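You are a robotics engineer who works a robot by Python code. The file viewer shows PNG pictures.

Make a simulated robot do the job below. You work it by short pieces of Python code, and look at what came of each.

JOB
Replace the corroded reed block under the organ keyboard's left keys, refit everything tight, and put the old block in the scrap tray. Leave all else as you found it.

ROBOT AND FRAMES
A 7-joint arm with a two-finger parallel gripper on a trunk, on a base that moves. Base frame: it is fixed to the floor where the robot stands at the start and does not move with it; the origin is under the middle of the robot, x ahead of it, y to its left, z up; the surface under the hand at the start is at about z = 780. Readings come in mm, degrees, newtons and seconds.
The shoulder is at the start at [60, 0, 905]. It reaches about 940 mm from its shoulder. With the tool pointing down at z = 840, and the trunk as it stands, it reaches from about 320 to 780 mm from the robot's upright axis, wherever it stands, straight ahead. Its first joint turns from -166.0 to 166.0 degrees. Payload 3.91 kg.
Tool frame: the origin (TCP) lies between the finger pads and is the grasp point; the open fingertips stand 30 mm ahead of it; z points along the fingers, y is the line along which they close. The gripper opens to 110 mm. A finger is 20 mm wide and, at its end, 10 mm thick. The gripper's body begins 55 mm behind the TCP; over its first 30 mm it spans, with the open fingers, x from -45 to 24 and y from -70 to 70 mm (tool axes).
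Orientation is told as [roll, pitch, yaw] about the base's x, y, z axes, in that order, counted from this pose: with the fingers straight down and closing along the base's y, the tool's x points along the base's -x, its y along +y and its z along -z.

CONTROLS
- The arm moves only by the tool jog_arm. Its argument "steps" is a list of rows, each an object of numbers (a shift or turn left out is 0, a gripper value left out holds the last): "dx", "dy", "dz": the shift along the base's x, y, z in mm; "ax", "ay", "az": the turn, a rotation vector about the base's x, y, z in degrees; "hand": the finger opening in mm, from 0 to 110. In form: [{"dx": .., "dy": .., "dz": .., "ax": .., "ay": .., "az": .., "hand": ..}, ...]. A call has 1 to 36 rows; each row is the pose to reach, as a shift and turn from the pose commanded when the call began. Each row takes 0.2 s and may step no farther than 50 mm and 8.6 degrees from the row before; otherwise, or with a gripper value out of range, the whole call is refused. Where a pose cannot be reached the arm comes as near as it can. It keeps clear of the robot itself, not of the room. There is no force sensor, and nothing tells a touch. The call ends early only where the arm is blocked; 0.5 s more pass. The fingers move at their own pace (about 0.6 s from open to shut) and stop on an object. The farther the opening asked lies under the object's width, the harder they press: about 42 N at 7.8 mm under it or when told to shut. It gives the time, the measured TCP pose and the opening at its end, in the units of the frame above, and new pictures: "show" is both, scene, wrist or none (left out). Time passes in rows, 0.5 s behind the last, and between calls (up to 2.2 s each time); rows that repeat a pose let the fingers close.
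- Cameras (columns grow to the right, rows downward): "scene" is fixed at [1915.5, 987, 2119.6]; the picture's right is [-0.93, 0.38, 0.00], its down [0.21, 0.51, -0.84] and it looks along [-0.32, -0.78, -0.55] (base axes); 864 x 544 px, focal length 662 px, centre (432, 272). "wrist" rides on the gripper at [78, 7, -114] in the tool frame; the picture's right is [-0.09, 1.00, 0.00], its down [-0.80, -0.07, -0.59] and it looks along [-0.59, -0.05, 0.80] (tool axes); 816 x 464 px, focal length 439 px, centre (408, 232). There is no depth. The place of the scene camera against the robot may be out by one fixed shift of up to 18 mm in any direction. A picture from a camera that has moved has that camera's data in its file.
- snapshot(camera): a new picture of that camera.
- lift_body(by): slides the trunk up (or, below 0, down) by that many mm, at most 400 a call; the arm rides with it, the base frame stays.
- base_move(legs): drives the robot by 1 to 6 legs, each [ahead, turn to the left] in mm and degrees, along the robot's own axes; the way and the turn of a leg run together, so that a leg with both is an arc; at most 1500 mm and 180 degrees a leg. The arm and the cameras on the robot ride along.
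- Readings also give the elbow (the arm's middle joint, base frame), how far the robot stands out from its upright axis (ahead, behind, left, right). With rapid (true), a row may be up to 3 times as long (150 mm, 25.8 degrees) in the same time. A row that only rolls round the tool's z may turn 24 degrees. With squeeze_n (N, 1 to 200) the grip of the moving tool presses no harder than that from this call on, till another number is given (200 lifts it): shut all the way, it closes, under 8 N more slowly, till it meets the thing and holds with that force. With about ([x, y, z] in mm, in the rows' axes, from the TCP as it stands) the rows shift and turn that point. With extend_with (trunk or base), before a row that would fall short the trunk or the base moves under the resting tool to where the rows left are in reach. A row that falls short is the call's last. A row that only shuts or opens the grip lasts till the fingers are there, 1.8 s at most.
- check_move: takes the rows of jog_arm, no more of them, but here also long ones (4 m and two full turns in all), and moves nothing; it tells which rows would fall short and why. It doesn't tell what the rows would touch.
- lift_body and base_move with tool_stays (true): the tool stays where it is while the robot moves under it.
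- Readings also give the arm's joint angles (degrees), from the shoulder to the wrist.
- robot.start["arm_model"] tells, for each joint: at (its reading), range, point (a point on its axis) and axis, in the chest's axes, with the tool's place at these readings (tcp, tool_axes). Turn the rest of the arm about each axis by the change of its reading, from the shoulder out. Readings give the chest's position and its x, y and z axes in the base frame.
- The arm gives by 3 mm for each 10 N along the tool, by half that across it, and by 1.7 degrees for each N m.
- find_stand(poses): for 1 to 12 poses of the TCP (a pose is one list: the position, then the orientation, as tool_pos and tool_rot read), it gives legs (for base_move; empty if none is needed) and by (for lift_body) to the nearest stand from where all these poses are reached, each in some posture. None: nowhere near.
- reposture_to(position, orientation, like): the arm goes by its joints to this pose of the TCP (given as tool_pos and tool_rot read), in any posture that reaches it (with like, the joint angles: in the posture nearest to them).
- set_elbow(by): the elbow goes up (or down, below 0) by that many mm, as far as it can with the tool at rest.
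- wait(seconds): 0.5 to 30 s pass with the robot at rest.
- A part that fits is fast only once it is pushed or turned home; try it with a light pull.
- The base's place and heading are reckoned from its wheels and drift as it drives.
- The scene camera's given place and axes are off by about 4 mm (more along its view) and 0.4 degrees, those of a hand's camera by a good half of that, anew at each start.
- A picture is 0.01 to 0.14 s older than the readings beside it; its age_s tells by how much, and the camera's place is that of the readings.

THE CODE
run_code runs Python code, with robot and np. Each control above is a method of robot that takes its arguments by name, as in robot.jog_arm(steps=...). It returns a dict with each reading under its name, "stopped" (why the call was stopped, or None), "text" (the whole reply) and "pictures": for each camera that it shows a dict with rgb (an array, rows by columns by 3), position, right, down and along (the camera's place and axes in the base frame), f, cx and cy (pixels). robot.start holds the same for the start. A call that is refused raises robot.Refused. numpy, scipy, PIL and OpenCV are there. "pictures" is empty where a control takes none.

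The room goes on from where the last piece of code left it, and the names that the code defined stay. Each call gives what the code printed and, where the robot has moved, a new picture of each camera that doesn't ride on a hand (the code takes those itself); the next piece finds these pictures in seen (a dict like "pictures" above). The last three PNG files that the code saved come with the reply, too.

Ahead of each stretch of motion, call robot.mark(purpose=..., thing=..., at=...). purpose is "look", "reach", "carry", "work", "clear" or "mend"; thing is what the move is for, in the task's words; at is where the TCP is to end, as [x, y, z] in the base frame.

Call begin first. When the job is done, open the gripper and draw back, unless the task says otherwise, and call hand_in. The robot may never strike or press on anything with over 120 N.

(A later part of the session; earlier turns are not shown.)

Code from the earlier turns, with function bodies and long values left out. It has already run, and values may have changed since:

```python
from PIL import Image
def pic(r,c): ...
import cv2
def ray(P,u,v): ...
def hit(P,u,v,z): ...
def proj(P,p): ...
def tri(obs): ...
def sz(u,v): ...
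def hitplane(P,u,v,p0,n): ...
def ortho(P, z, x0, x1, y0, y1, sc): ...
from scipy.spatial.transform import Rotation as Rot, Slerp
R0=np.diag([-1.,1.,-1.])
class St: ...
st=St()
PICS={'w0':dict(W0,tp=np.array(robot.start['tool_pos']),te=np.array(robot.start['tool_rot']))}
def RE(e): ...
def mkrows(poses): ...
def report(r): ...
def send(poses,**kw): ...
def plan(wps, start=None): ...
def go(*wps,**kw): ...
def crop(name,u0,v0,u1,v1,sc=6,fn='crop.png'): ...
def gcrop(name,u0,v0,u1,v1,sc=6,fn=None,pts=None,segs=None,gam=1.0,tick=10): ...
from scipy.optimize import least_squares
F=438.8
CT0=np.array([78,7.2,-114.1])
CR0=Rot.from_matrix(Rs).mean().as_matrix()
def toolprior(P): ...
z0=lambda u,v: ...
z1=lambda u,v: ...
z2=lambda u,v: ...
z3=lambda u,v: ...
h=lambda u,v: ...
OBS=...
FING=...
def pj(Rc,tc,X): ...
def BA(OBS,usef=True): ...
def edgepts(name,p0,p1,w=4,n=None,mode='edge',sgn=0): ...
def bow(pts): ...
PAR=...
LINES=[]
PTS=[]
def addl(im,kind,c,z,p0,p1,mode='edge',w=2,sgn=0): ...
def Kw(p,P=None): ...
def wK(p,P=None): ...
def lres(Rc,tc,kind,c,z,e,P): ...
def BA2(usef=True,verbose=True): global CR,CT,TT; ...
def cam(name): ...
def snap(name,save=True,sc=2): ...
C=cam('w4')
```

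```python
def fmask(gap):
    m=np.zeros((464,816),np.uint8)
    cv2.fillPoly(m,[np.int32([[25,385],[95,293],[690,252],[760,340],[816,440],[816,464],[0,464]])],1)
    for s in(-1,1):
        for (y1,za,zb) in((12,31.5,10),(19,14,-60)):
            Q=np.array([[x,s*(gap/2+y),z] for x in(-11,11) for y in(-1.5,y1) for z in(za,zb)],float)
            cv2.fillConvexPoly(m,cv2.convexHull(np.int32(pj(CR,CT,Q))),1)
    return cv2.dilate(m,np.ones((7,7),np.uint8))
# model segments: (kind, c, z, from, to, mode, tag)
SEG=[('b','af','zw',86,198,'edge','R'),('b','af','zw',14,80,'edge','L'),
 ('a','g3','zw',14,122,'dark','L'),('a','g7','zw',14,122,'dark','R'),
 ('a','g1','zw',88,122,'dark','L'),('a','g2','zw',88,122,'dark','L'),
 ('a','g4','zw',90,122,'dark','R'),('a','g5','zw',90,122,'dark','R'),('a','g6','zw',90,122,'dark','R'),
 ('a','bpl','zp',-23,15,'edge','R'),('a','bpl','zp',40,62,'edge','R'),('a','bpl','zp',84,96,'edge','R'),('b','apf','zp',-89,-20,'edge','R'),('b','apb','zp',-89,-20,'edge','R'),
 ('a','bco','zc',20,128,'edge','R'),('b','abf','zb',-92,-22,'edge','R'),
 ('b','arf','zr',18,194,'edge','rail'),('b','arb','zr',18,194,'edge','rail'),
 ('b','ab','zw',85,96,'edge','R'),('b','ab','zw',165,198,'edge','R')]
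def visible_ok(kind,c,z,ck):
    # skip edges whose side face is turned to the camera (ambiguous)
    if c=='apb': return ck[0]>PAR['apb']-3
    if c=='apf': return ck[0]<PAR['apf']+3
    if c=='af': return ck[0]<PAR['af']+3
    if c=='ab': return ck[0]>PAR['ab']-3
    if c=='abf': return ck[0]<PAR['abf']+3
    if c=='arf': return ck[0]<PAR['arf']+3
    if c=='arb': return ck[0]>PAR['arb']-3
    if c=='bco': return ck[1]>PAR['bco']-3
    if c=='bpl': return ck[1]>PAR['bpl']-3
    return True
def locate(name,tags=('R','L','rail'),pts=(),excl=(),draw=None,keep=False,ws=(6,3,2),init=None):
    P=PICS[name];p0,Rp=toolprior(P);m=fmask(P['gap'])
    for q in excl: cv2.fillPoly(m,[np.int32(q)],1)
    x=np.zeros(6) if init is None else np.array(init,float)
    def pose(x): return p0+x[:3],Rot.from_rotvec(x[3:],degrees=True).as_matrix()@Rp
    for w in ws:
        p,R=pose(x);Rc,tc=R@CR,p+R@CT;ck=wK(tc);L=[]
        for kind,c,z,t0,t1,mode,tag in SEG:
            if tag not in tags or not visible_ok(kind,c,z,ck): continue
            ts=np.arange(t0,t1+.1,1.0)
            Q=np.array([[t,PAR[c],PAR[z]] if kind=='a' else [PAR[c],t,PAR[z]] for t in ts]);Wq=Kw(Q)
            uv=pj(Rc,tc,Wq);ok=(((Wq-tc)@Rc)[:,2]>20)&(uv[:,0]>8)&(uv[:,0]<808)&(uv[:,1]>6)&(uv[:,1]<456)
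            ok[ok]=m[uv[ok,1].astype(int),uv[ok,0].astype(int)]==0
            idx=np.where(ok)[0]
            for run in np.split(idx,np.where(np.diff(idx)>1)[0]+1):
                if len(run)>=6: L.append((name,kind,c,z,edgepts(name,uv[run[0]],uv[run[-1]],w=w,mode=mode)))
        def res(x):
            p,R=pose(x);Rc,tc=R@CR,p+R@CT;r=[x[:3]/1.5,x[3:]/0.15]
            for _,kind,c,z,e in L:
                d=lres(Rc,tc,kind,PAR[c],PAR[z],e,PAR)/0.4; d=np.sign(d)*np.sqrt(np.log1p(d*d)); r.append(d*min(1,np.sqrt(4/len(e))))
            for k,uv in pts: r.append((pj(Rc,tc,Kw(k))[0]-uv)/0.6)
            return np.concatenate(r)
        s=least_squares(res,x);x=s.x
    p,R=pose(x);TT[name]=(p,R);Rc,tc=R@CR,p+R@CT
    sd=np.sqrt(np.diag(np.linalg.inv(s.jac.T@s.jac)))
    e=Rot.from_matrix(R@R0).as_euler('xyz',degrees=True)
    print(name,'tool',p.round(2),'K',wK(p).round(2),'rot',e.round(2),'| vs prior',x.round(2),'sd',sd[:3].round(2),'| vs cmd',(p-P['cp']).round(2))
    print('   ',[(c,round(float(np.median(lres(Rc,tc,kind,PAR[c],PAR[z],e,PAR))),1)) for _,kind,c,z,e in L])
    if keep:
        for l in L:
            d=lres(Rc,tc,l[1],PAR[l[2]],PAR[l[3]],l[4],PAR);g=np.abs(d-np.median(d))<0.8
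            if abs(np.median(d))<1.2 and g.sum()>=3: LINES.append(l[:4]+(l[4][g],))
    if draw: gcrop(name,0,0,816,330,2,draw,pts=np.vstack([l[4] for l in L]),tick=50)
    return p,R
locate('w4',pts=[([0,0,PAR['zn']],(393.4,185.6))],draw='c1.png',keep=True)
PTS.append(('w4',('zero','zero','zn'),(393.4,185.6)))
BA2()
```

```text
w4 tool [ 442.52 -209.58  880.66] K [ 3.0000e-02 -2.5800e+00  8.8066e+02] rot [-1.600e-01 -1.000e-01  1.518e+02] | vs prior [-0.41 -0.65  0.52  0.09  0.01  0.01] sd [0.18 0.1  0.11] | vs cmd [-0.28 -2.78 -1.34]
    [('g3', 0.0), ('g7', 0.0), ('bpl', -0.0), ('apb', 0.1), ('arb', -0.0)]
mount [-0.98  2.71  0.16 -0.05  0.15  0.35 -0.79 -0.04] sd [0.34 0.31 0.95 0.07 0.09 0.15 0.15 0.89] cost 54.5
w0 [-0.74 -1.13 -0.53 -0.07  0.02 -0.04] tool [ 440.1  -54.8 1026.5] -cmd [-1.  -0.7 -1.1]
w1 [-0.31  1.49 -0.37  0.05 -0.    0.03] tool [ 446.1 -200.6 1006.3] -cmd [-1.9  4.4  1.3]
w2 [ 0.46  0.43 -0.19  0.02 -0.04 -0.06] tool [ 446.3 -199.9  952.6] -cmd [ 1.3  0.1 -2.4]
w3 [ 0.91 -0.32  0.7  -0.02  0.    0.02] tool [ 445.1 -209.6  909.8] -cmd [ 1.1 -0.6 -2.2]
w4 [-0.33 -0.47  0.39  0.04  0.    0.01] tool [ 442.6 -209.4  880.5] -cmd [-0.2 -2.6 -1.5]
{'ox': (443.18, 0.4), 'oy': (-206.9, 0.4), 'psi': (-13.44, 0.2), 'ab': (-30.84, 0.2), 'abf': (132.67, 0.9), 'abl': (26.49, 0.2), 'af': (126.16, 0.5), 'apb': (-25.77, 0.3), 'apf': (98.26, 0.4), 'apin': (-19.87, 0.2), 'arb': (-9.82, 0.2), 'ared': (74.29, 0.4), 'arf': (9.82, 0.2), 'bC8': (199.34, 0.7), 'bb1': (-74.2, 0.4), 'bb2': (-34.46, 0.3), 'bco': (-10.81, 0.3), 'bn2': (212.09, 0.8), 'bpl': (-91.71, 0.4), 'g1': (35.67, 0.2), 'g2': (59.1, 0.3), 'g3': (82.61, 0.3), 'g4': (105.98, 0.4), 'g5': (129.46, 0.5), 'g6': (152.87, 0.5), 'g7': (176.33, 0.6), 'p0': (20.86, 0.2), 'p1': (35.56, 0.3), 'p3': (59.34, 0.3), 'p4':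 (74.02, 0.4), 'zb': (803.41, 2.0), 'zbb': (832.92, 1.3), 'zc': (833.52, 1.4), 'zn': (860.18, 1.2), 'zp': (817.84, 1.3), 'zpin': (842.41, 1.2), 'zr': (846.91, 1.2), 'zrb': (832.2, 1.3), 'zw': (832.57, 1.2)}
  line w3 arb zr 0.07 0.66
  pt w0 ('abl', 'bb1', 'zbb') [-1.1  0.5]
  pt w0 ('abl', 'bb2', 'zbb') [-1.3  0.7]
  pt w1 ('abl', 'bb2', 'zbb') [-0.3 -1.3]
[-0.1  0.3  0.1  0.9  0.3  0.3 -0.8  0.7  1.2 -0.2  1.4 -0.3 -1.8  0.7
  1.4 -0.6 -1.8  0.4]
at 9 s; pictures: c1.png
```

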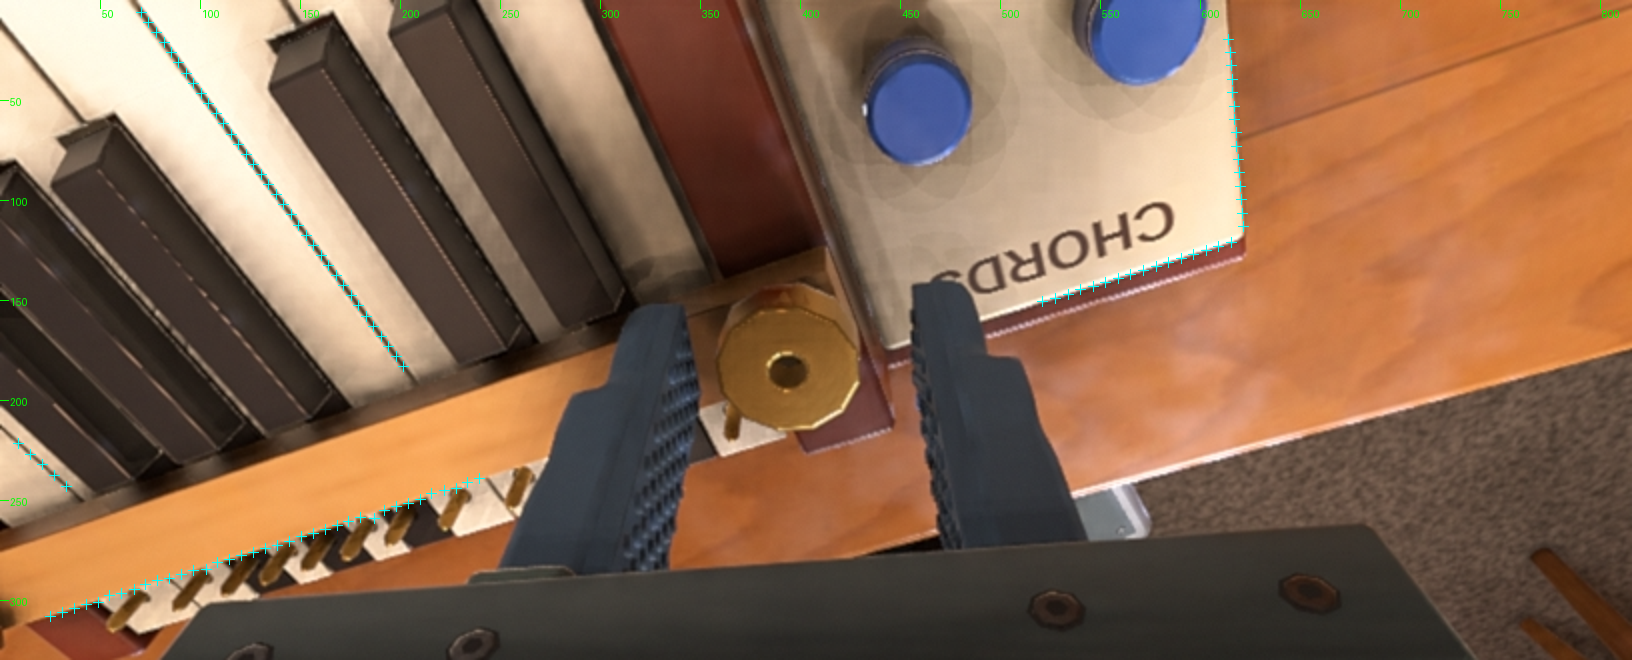

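```python
robot.mark(purpose='work',thing='left thumb nut: unscrew',at=[443,-207,880])
go(([443.2,-205.6,881],-208,34),(None,None,0))
go((None,-118,0,10,15))
snap('w5'); locate('w5',draw='c1.png')
```

```text
t 9.4 pos [ 443.6 -208.1  880.3] rot [-1.000e-01  0.000e+00  1.519e+02] gap 23.8 | err [ 0.4 -2.5 -0.7] [ 0.1 -0.  -0.1] | J [-4.1, 18.5, -38.7, 112.1, 14.2, 54.2, 166.5] stop None
t 11.2 pos [ 443.5 -208.   880.5] rot [-1.000e-01  2.000e-01 -1.175e+02] gap 23.8 | err [ 0.3 -2.4 -0.5] [ 0.2 -0.   0.5] | J [9.5, 16.1, -22.3, 112.1, 7.8, 53.4, 81.9] stop None
w5 prior-cmd [-0.4 -2.4 -0.6]
w5 tool [ 443.61 -206.43  880.23] K [3.2000e-01 5.5000e-01 8.8023e+02] rot [  -0.2     0.21 -117.69] | vs prior [ 0.79  1.57 -0.17  0.02  0.1  -0.12] sd [0.15 0.18 0.25] | vs cmd [ 0.41 -0.83 -0.77]
    [('bpl', 0.9), ('apf', -0.2), ('apb', 0.1), ('bco', 0.0), ('abf', 0.2), ('arb', -0.0)]
at 11 s; pictures: scene, w5.png, c1.png
```

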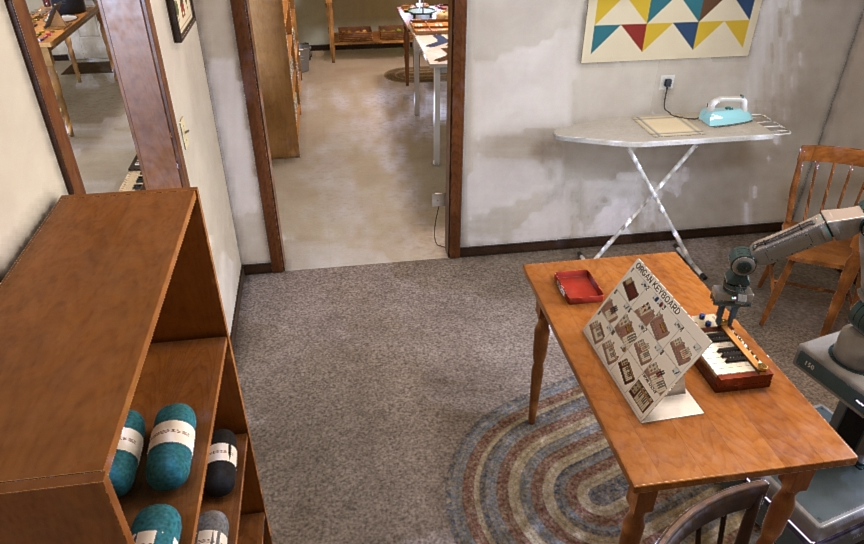

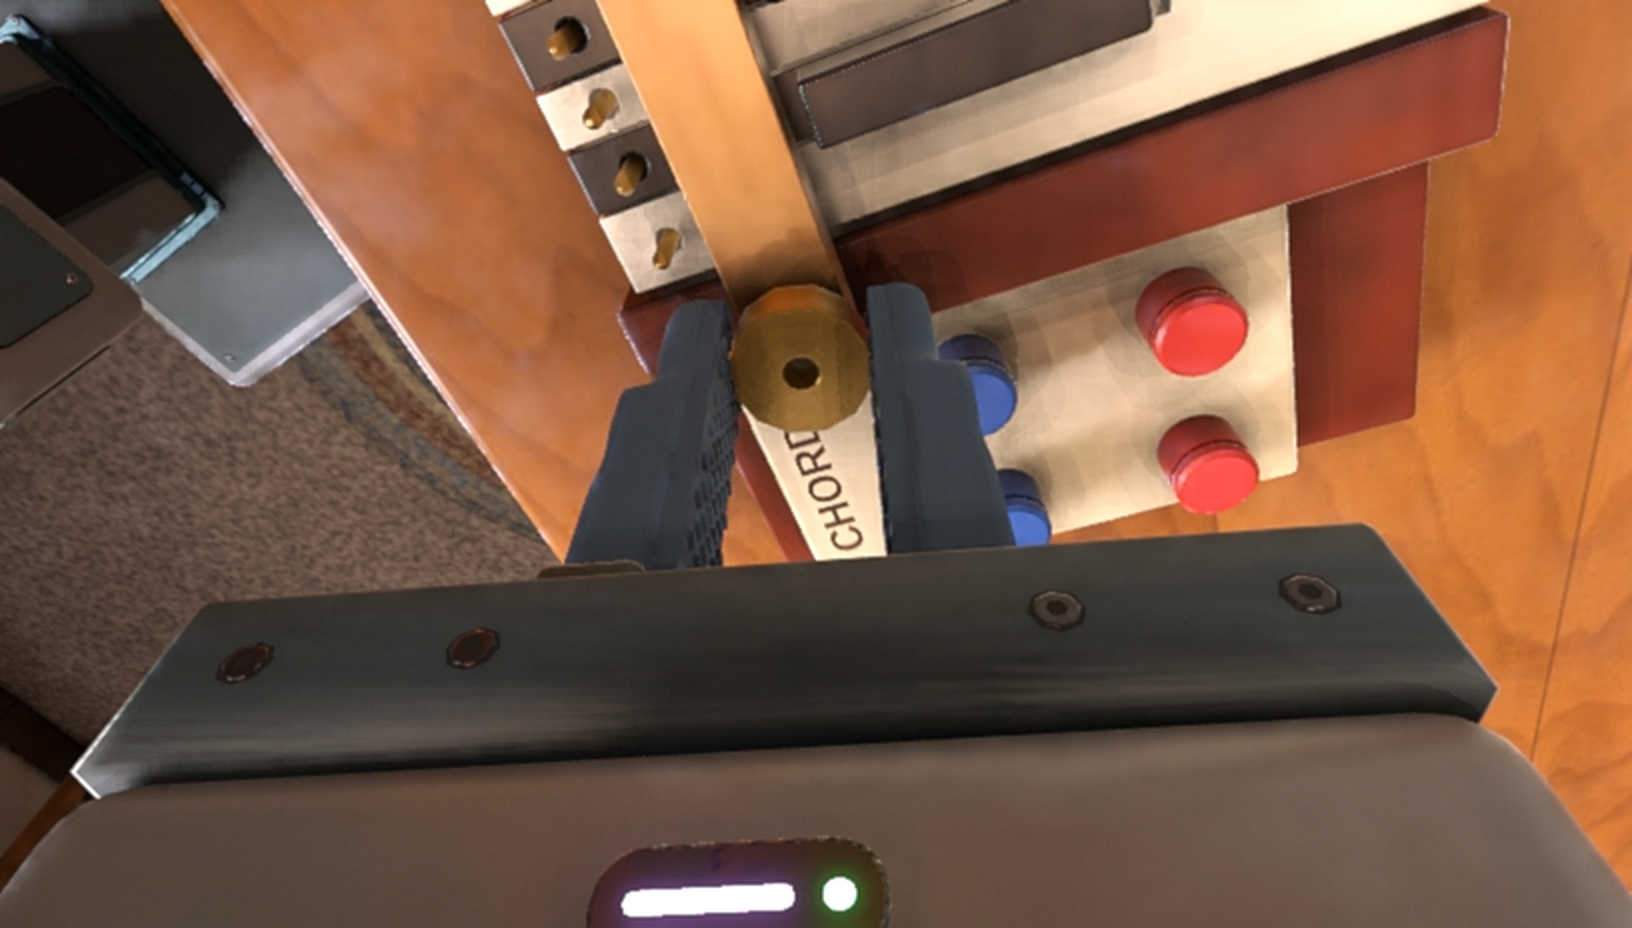

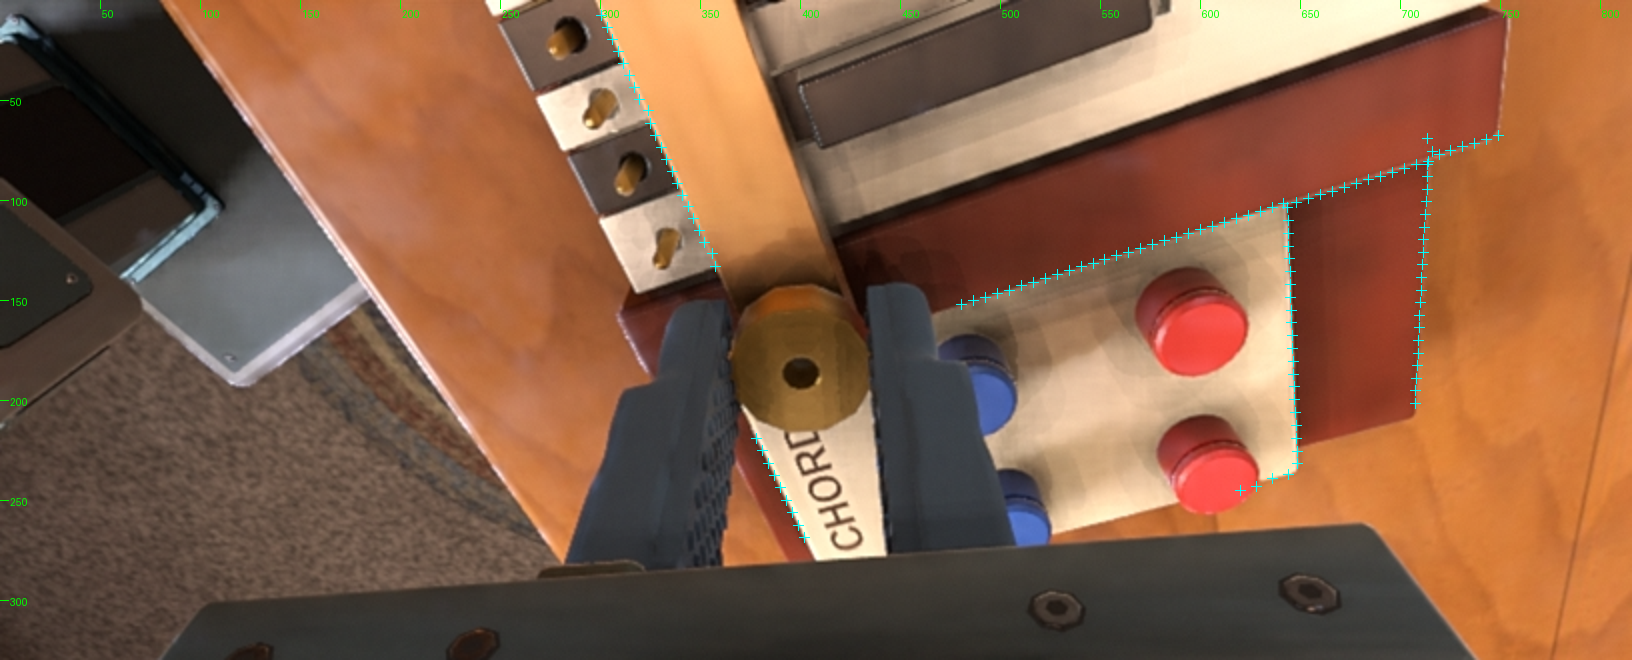

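```python
go(([443.2,-205.8,882.5],122,0,10,22))
snap('w6'); locate('w6',draw='c1.png')
```

```text
t 13.7 pos [ 444.5 -207.8  881.6] rot [0.000e+00 1.000e-01 1.222e+02] gap 23.4 | err [ 1.3 -2.  -0.9] [-0.1 -0.1  0.2] | J [41.4, 15.4, 15.1, 112.1, -5.0, 53.0, -146.0] stop None
w6 prior-cmd [ 0.3 -2.4 -1.3]
w6 tool [ 443.89 -208.37  881.21] K [  1.03  -1.26 881.21] rot [-5.0000e-02  3.0000e-02  1.2207e+02] | vs prior [ 0.36 -0.13  0.03  0.09  0.   -0.06] sd [0.17 0.23 0.25] | vs cmd [ 0.69 -2.57 -1.29]
    [('af', 0.0), ('g3', 0.1), ('g7', 0.0), ('g1', -0.0), ('g2', -0.0), ('g4', -0.0), ('g5', 0.0), ('g6', -0.0), ('apb', -0.0), ('arb', -0.1)]
at 14 s; pictures: scene, w6.png, c1.png
```

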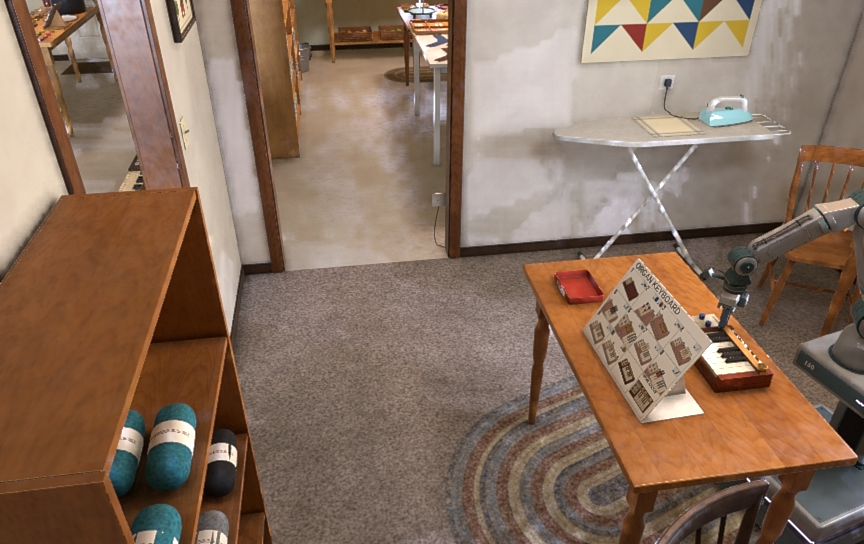

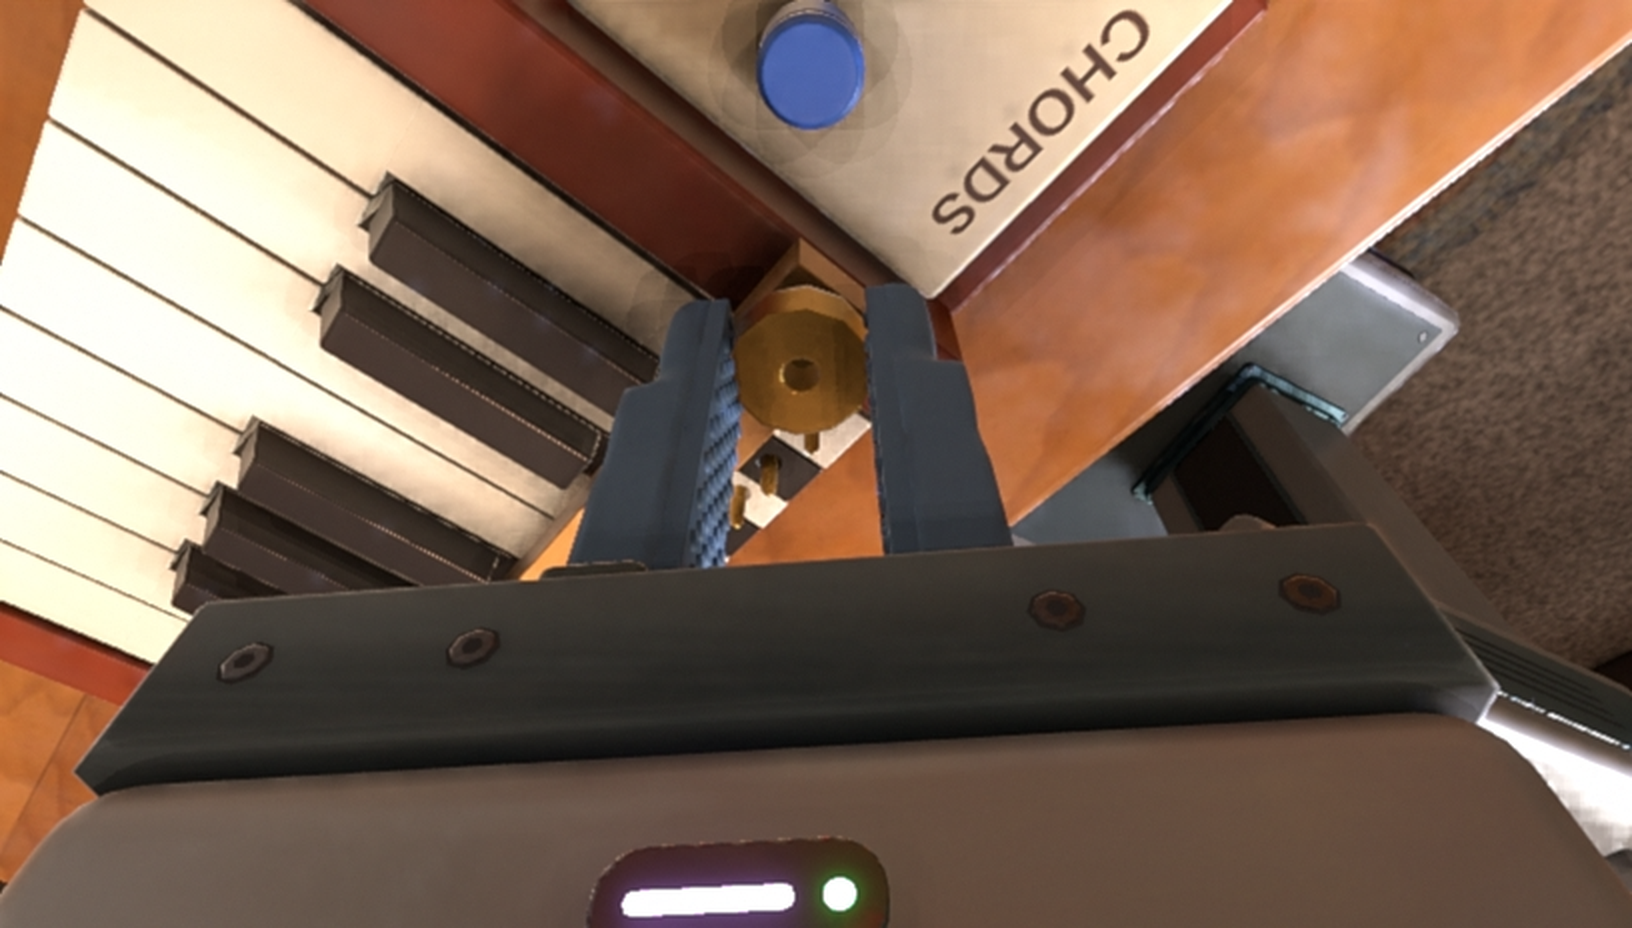

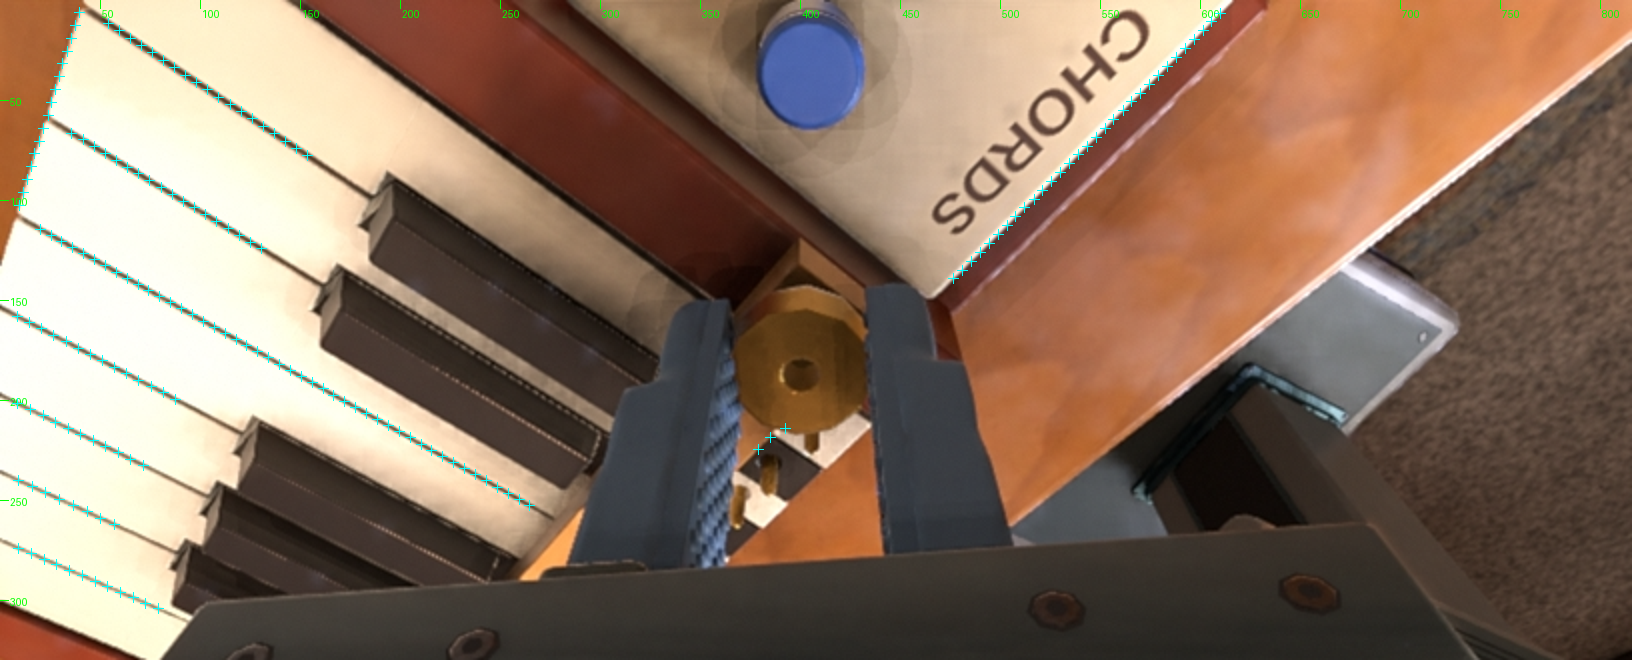

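```python
go(([443.2,-205.8,886],122,0,10,22))
snap('w7',save=False); locate('w7')
a=gcrop('w6',330,100,480,250,5,gam=.7);b=gcrop('w7',330,100,480,250,5,gam=.7)
def side(*ims,fn='c1.png'):
    o=Image.new('RGB',(sum(i.width for i in ims),max(i.height for i in ims)));x=0
    for i in ims:o.paste(i,(x,0));x+=i.width
    o.save(fn)
side(a,b)
```

```text
t 14.1 pos [ 444.4 -207.8  881.6] rot [0.000e+00 1.000e-01 1.222e+02] gap 23.4 | err [ 1.2 -2.  -4.4] [-0.1 -0.1  0.2] | J [41.4, 15.3, 15.1, 112.2, -4.9, 53.0, -146.0] stop None
w7 prior-cmd [ 0.2 -2.4 -4.8]
w7 tool [ 443.88 -208.36  881.21] K [  1.03  -1.26 881.21] rot [-5.0000e-02  1.0000e-02  1.2204e+02] | vs prior [ 0.44 -0.14  0.03  0.09  0.01 -0.05] sd [0.17 0.23 0.25] | vs cmd [ 0.68 -2.56 -4.79]
    [('af', 0.0), ('g3', 0.1), ('g7', 0.0), ('g1', -0.0), ('g2', -0.0), ('g4', -0.0), ('g5', 0.0), ('g6', -0.0), ('apb', 0.0), ('arb', -0.1)]
at 14 s; pictures: scene, c1.png
```

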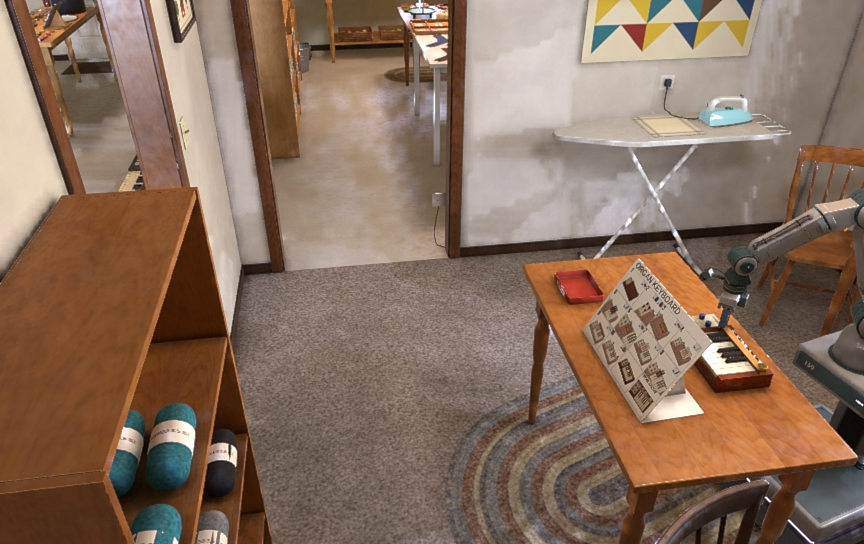

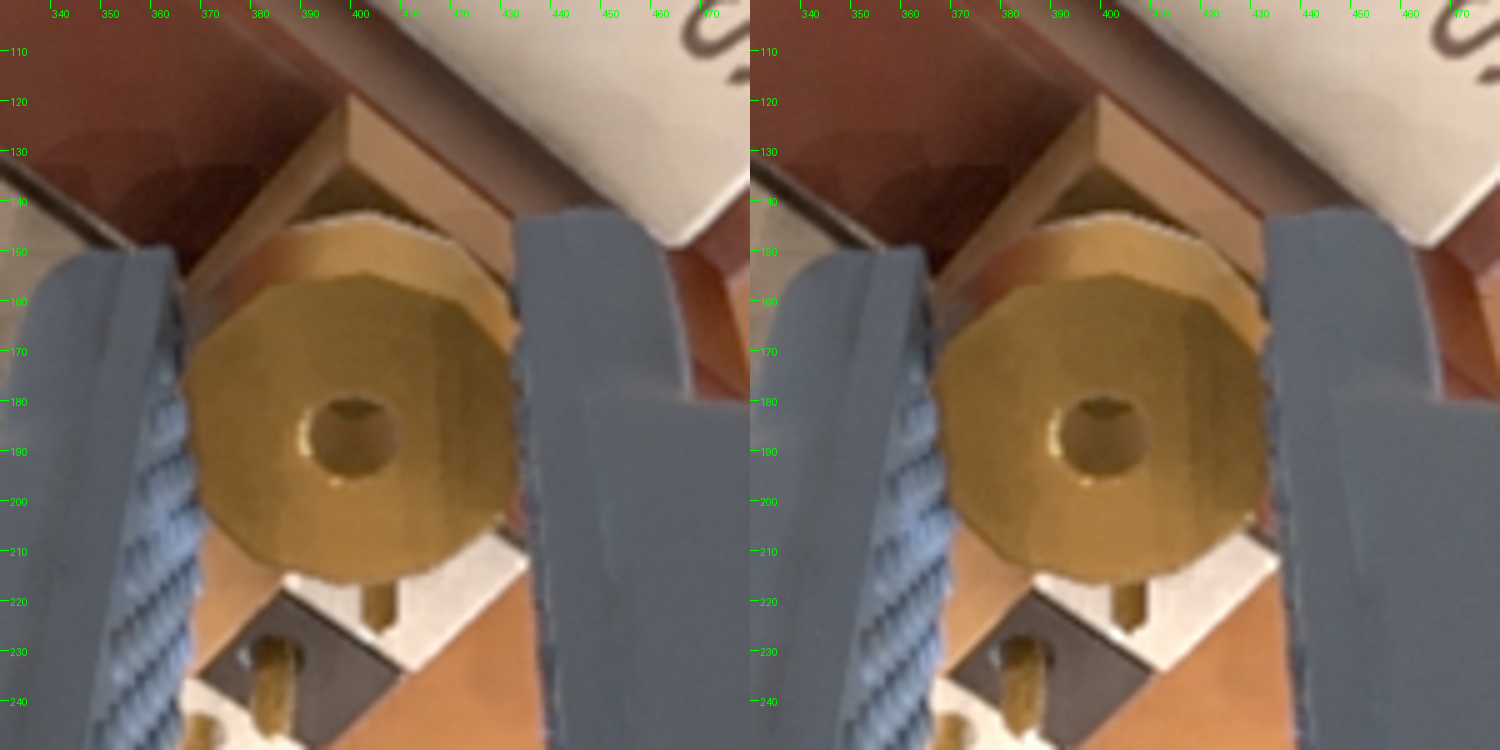

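```python
def stroke(xy,z0_,z1_,y0=-208,y1=122,zrelax=None):
    ps=plan([([*xy,zrelax or z0_],None,36),(None,None,36)])
    ps+=plan([([*xy,z0_],y0,36,10,23.6),(None,None,36),(None,None,0)],start=ps[-1])
    send(ps)
    return go(([*xy,z1_],y1,0,10,23.6))
stroke((443.2,-205.8),882,886.5)
snap('w8',save=False); locate('w8')
side(gcrop('w7',330,100,480,250,5,gam=.7),gcrop('w8',330,100,480,250,5,gam=.7))
```

```text
t 18.3 pos [ 443.7 -207.8  878.1] rot [-1.00e-01  2.00e-01  1.52e+02] gap 24.1 | err [ 0.5 -2.  -3.9] [-0.  -0.2  0. ] | J [-4.4, 18.4, -39.0, 112.4, 14.4, 53.8, 166.2] stop None
t 21.5 pos [ 443.9 -207.2  881.7] rot [0.000e+00 1.000e-01 1.221e+02] gap 24.1 | err [ 0.7 -1.4 -4.8] [-0.1 -0.1  0.1] | J [40.7, 15.3, 14.3, 112.2, -4.8, 52.9, -146.3] stop None
w8 prior-cmd [ 0.  -2.  -5.2]
w8 tool [ 443.72 -207.96  881.33] K [ 7.8000e-01 -9.1000e-01  8.8133e+02] rot [-4.0000e-02  6.0000e-02  1.2209e+02] | vs prior [ 0.51 -0.21  0.01  0.07 -0.01 -0.04] sd [0.17 0.23 0.25] | vs cmd [ 0.52 -2.16 -5.17]
    [('af', 0.0), ('g3', 0.0), ('g7', 0.0), ('g1', 0.0), ('g2', -0.1), ('g4', -0.0), ('g5', 0.0), ('g6', -0.0), ('apb', 0.1), ('arb', -0.1)]
at 22 s; pictures: scene, c1.png
```

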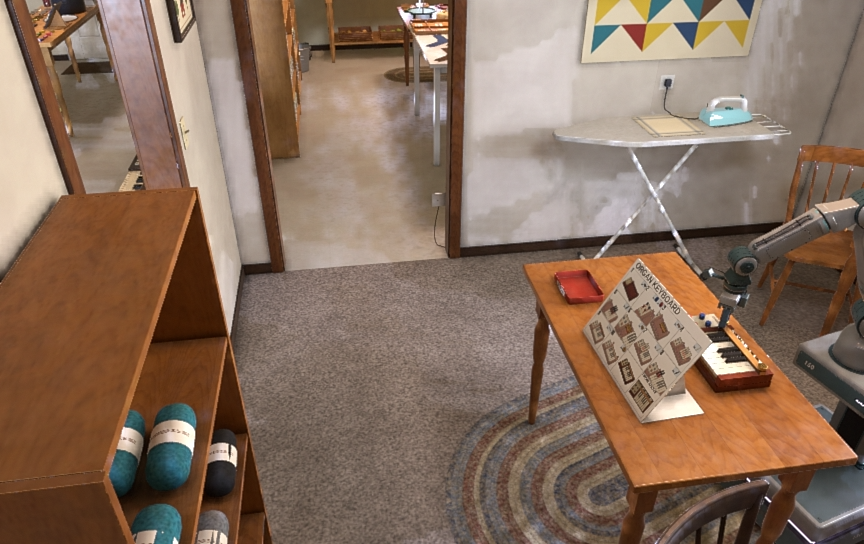

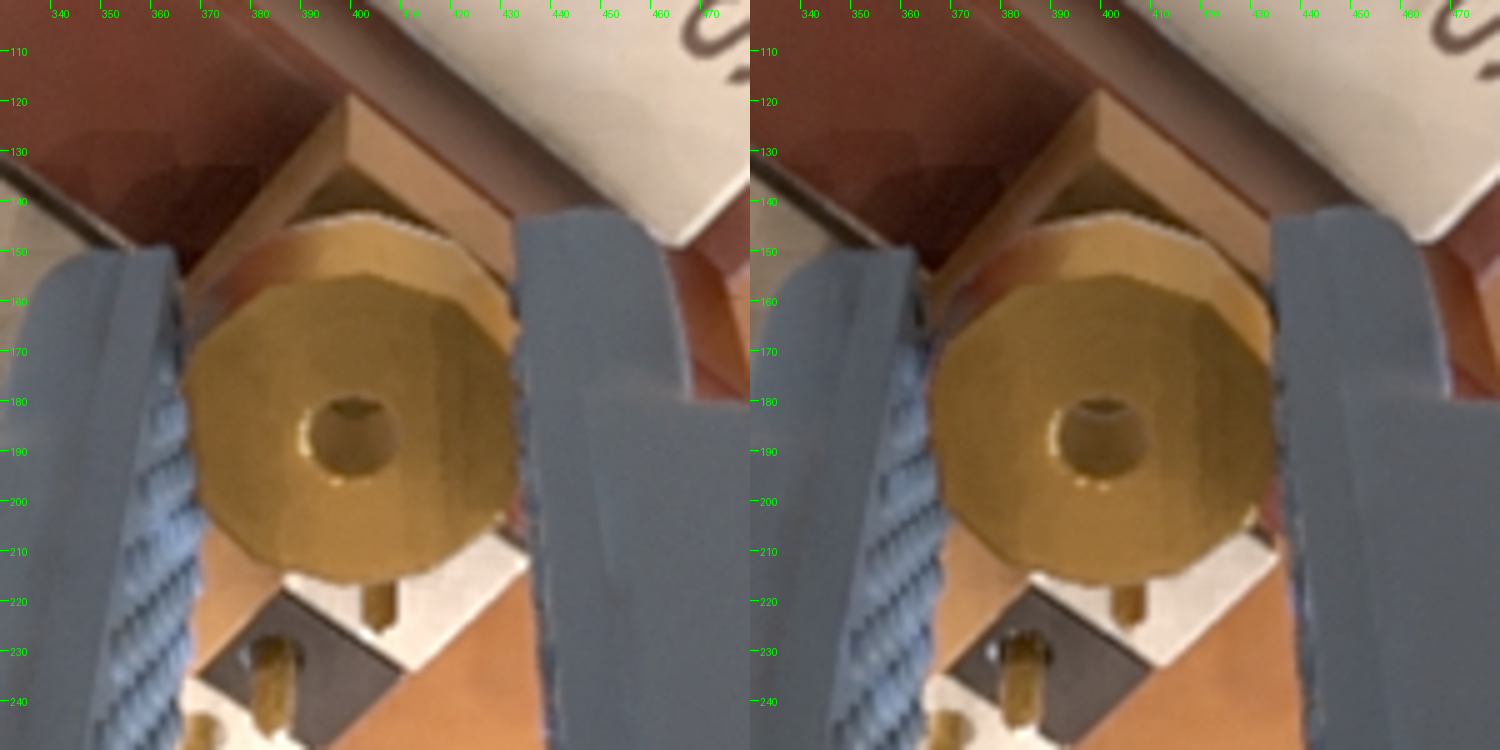

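```python
print(st.last['text'])
print(robot.snapshot(camera='wrist')['text'])
def zaxis(name,uv,ab=(0,0)):
    C=cam(name);o,d=ray(C,*uv);q=Kw([*ab,0])[:2];t=((q-o[:2])@d[:2])/(d[:2]@d[:2]);p=o+t*d
    return p[2].round(2),(p[:2]-q).round(2)
print(zaxis('w3',z3(783,762)),zaxis('w4',(393.4,185.6)),zaxis('w5',(400.5,186.6)),zaxis('w7',(400.4,187.4)),zaxis('w8',(400.2,187.5)))
side(*[gcrop(k,375,165,425,210,8,gam=.6) for k in('w4','w5','w6','w8')])
```

```text
time_s: 21.5
tool_pos: [443.9, -207.2, 881.7]
tool_rot: [0.0, 0.1, 122.1]
finger_gap: 24.1
joint angles: [40.7, 15.3, 14.3, 112.2, -4.8, 52.9, -146.3]
elbow: [169.2, -79.9, 1263.9]
joints allow a turn about the tool's z of: [360.0, -30.0]
trunk travel left (down, up): [-350.0, 260.0]
robot x, y, heading: [1.0, 3.7, 0.3]
stands out: [504.0, 250.0, 258.0, 303.0]
chest position: [-0.7, 0.5, 909.3]
chest axes: [[1.0, 0.0001, 0.0001], [-0.0001, 1.0, -0.0002], [-0.0001, 0.0002, 1.0]]
taken
(np.float64(859.95), array([0.01, 0.02])) (np.float64(860.31), array([0.03, 0.04])) (np.float64(860.99), array([ 0.12, -0.08])) (np.float64(860.94), array([-0.05, -0.02])) (np.float64(861.84), array([0.03, 0.01]))
at 22 s; pictures: c1.png
```

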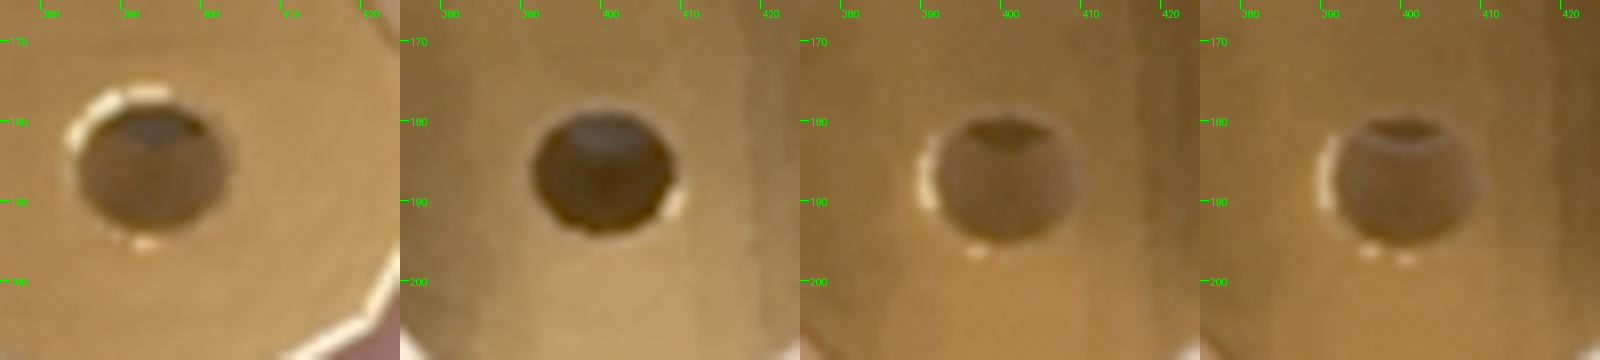

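```python
def stroke(xy,z0_,z1_,y0=-208,y1=122):
    ps=plan([([*xy,z0_+1],None,36)])
    ps+=plan([(None,None,36),([*xy,z0_],y0,36,10,23.6)],start=ps[-1])
    send(ps)
    return go((None,None,0),([*xy,z1_],y1,0,10,23.6))
stroke((443.0,-205.5),883,887.5)
snap('w9',save=False); locate('w9')
side(gcrop('w8',330,100,480,250,5,gam=.7),gcrop('w9',330,100,480,250,5,gam=.7))
```

```text
t 25.1 pos [ 443.8 -207.5  881.7] rot [1.000e-01 1.000e-01 1.519e+02] gap 36.3 | err [ 0.8 -2.  -1.3] [-0.1 -0.  -0.1] | J [-4.7, 18.4, -39.4, 112.2, 14.4, 54.1, 166.3] stop None
t 28.8 pos [ 443.7 -207.2  880.3] rot [  0.   0. 122.] gap 24.5 | err [ 0.7 -1.7 -7.2] [0. 0. 0.] | J [40.1, 15.1, 13.6, 112.2, -4.5, 53.1, -146.3] stop None
w9 prior-cmd [ 0.3 -1.6 -6.8]
w9 tool [ 443.57 -207.91  882.26] K [ 6.2000e-01 -8.9000e-01  8.8226e+02] rot [-1.0000e-02  4.0000e-02  1.2189e+02] | vs prior [ 0.31 -0.78  1.6   0.03  0.01 -0.11] sd [0.17 0.23 0.25] | vs cmd [ 0.57 -2.41 -5.24]
    [('af', 0.0), ('g3', 0.1), ('g7', -0.0), ('g1', -0.0), ('g2', -0.0), ('g4', -0.0), ('g5', 0.0), ('g6', 0.0), ('apb', 0.0), ('arb', -0.1)]
at 29 s; pictures: scene, c1.png
```

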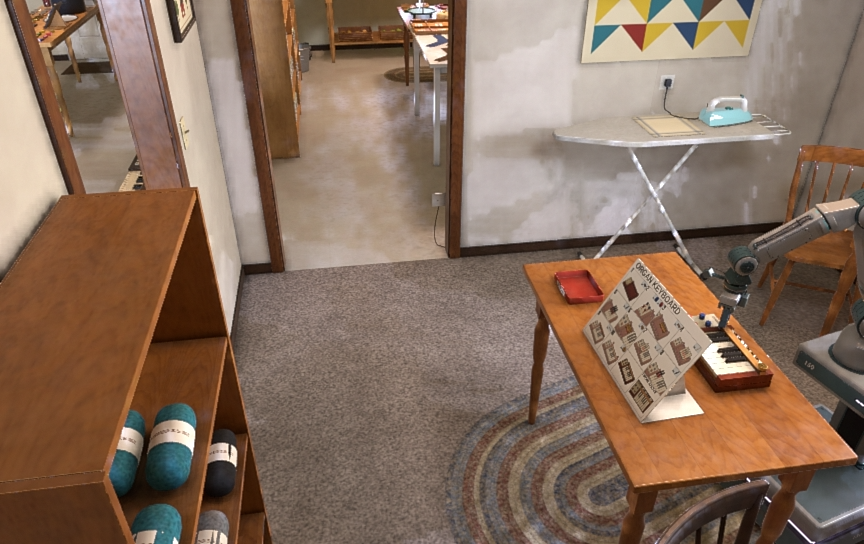

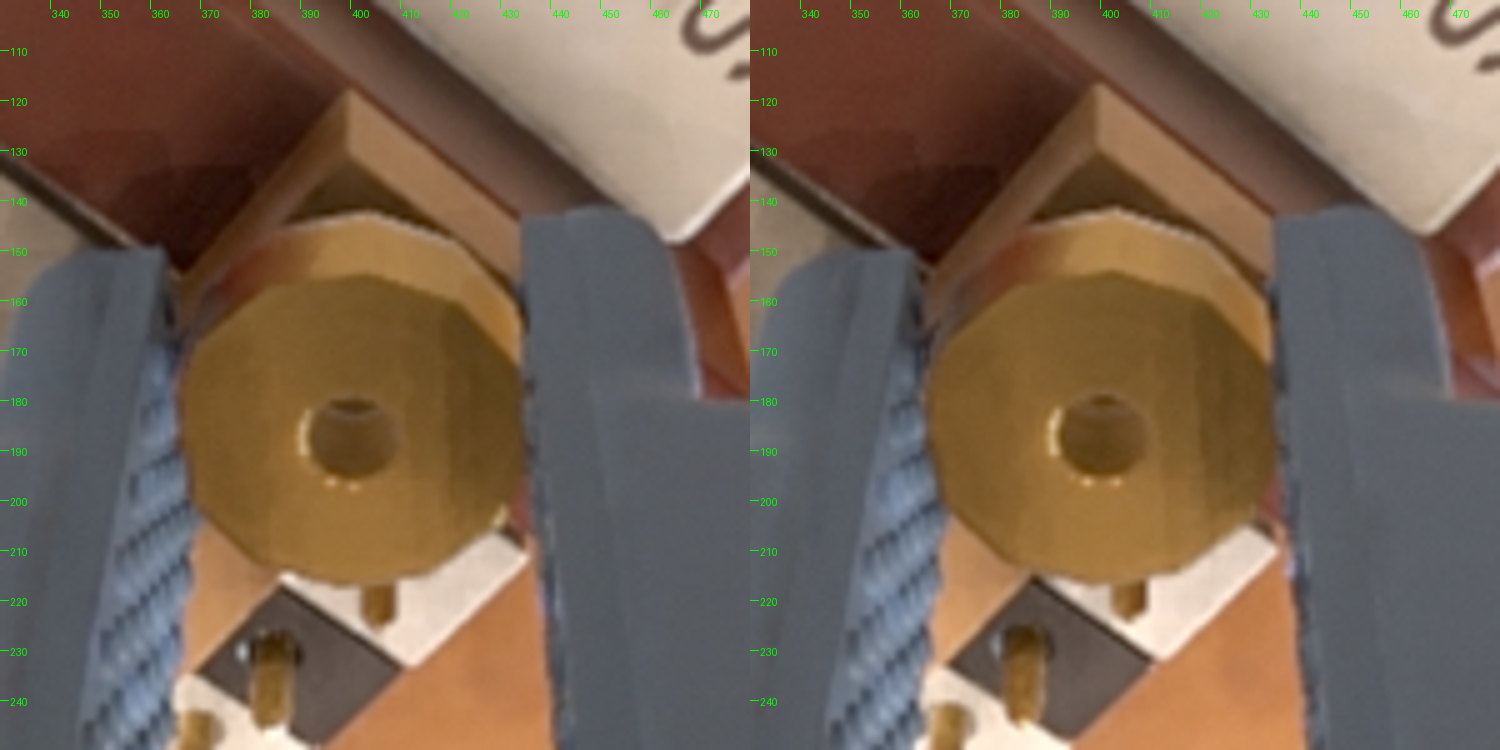

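```python
nL=3
for i in range(3):
    z=884+0.92*i
    stroke((443.0,-205.3),z,z+4.5); nL+=1
    snap('n%d'%nL,save=False); p,R=locate('n%d'%nL)
    if p[2]-st.p[2]>-3.5: print('FREE?');break
side(gcrop('w9',330,100,480,250,5,gam=.7),gcrop('n%d'%nL,330,100,480,250,5,gam=.7))
```

```text
t 32.5 pos [ 442.8 -207.8  882.5] rot [  0.    0.  151.9] gap 35.3 | err [-0.2 -2.5 -1.5] [-0.   0.  -0.1] | J [-4.6, 18.3, -39.3, 112.2, 14.2, 54.3, 166.6] stop None
t 36.2 pos [ 442.9 -207.   882.9] rot [  0.   -0.4 122.1] gap 23.1 | err [-0.1 -1.7 -5.6] [0.3 0.2 0.1] | J [40.0, 15.2, 13.4, 111.9, -4.1, 53.6, -146.8] stop None
n4 prior-cmd [ 0.2 -1.7 -6.6]
n4 tool [ 443.25 -207.27  882.74] K [ 1.5000e-01 -3.5000e-01  8.8274e+02] rot [ -0.    -0.4  122.02] | vs prior [ 0.02 -0.26  0.8   0.02  0.04 -0.13] sd [0.17 0.24 0.26] | vs cmd [ 0.25 -1.97 -5.76]
    [('af', 0.0), ('g3', 0.1), ('g7', 0.0), ('g1', -0.0), ('g2', -0.0), ('g4', -0.0), ('g5', 0.0), ('g6', -0.0), ('apb', 0.1), ('arb', -0.3)]
t 39.7 pos [ 442.4 -206.9  882.8] rot [  0.   -0.2 151.9] gap 36.1 | err [-0.6 -1.6 -2.1] [ 0.1  0.2 -0.1] | J [-4.9, 18.2, -39.5, 112.2, 14.1, 54.5, 166.7] stop None
t 43.4 pos [ 443.4 -206.4  886.1] rot [  0.   0. 122.] gap 24.5 | err [ 0.4 -1.1 -3.3] [0. 0. 0.] | J [39.6, 14.7, 13.0, 111.7, -4.2, 54.0, -146.5] stop None
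n5 prior-cmd [ 0.1 -0.9 -2.4]
n5 tool [ 443.53 -207.44  887.68] K [ 4.7000e-01 -4.5000e-01  8.8768e+02] rot [6.0000e-02 6.0000e-02 1.2191e+02] | vs prior [ 0.45 -1.22  0.66 -0.02  0.   -0.07] sd [0.18 0.22 0.25] | vs cmd [ 0.53 -2.14 -1.74]
    [('af', -0.0), ('af', -0.0), ('g3', 0.1), ('g7', -0.0), ('g1', -0.0), ('g2', -0.0), ('g4', -0.0), ('g5', 0.0), ('g6', -0.0), ('apb', 0.0), ('arb', 1.5)]
FREE?
at 43 s; pictures: scene, c1.png
```

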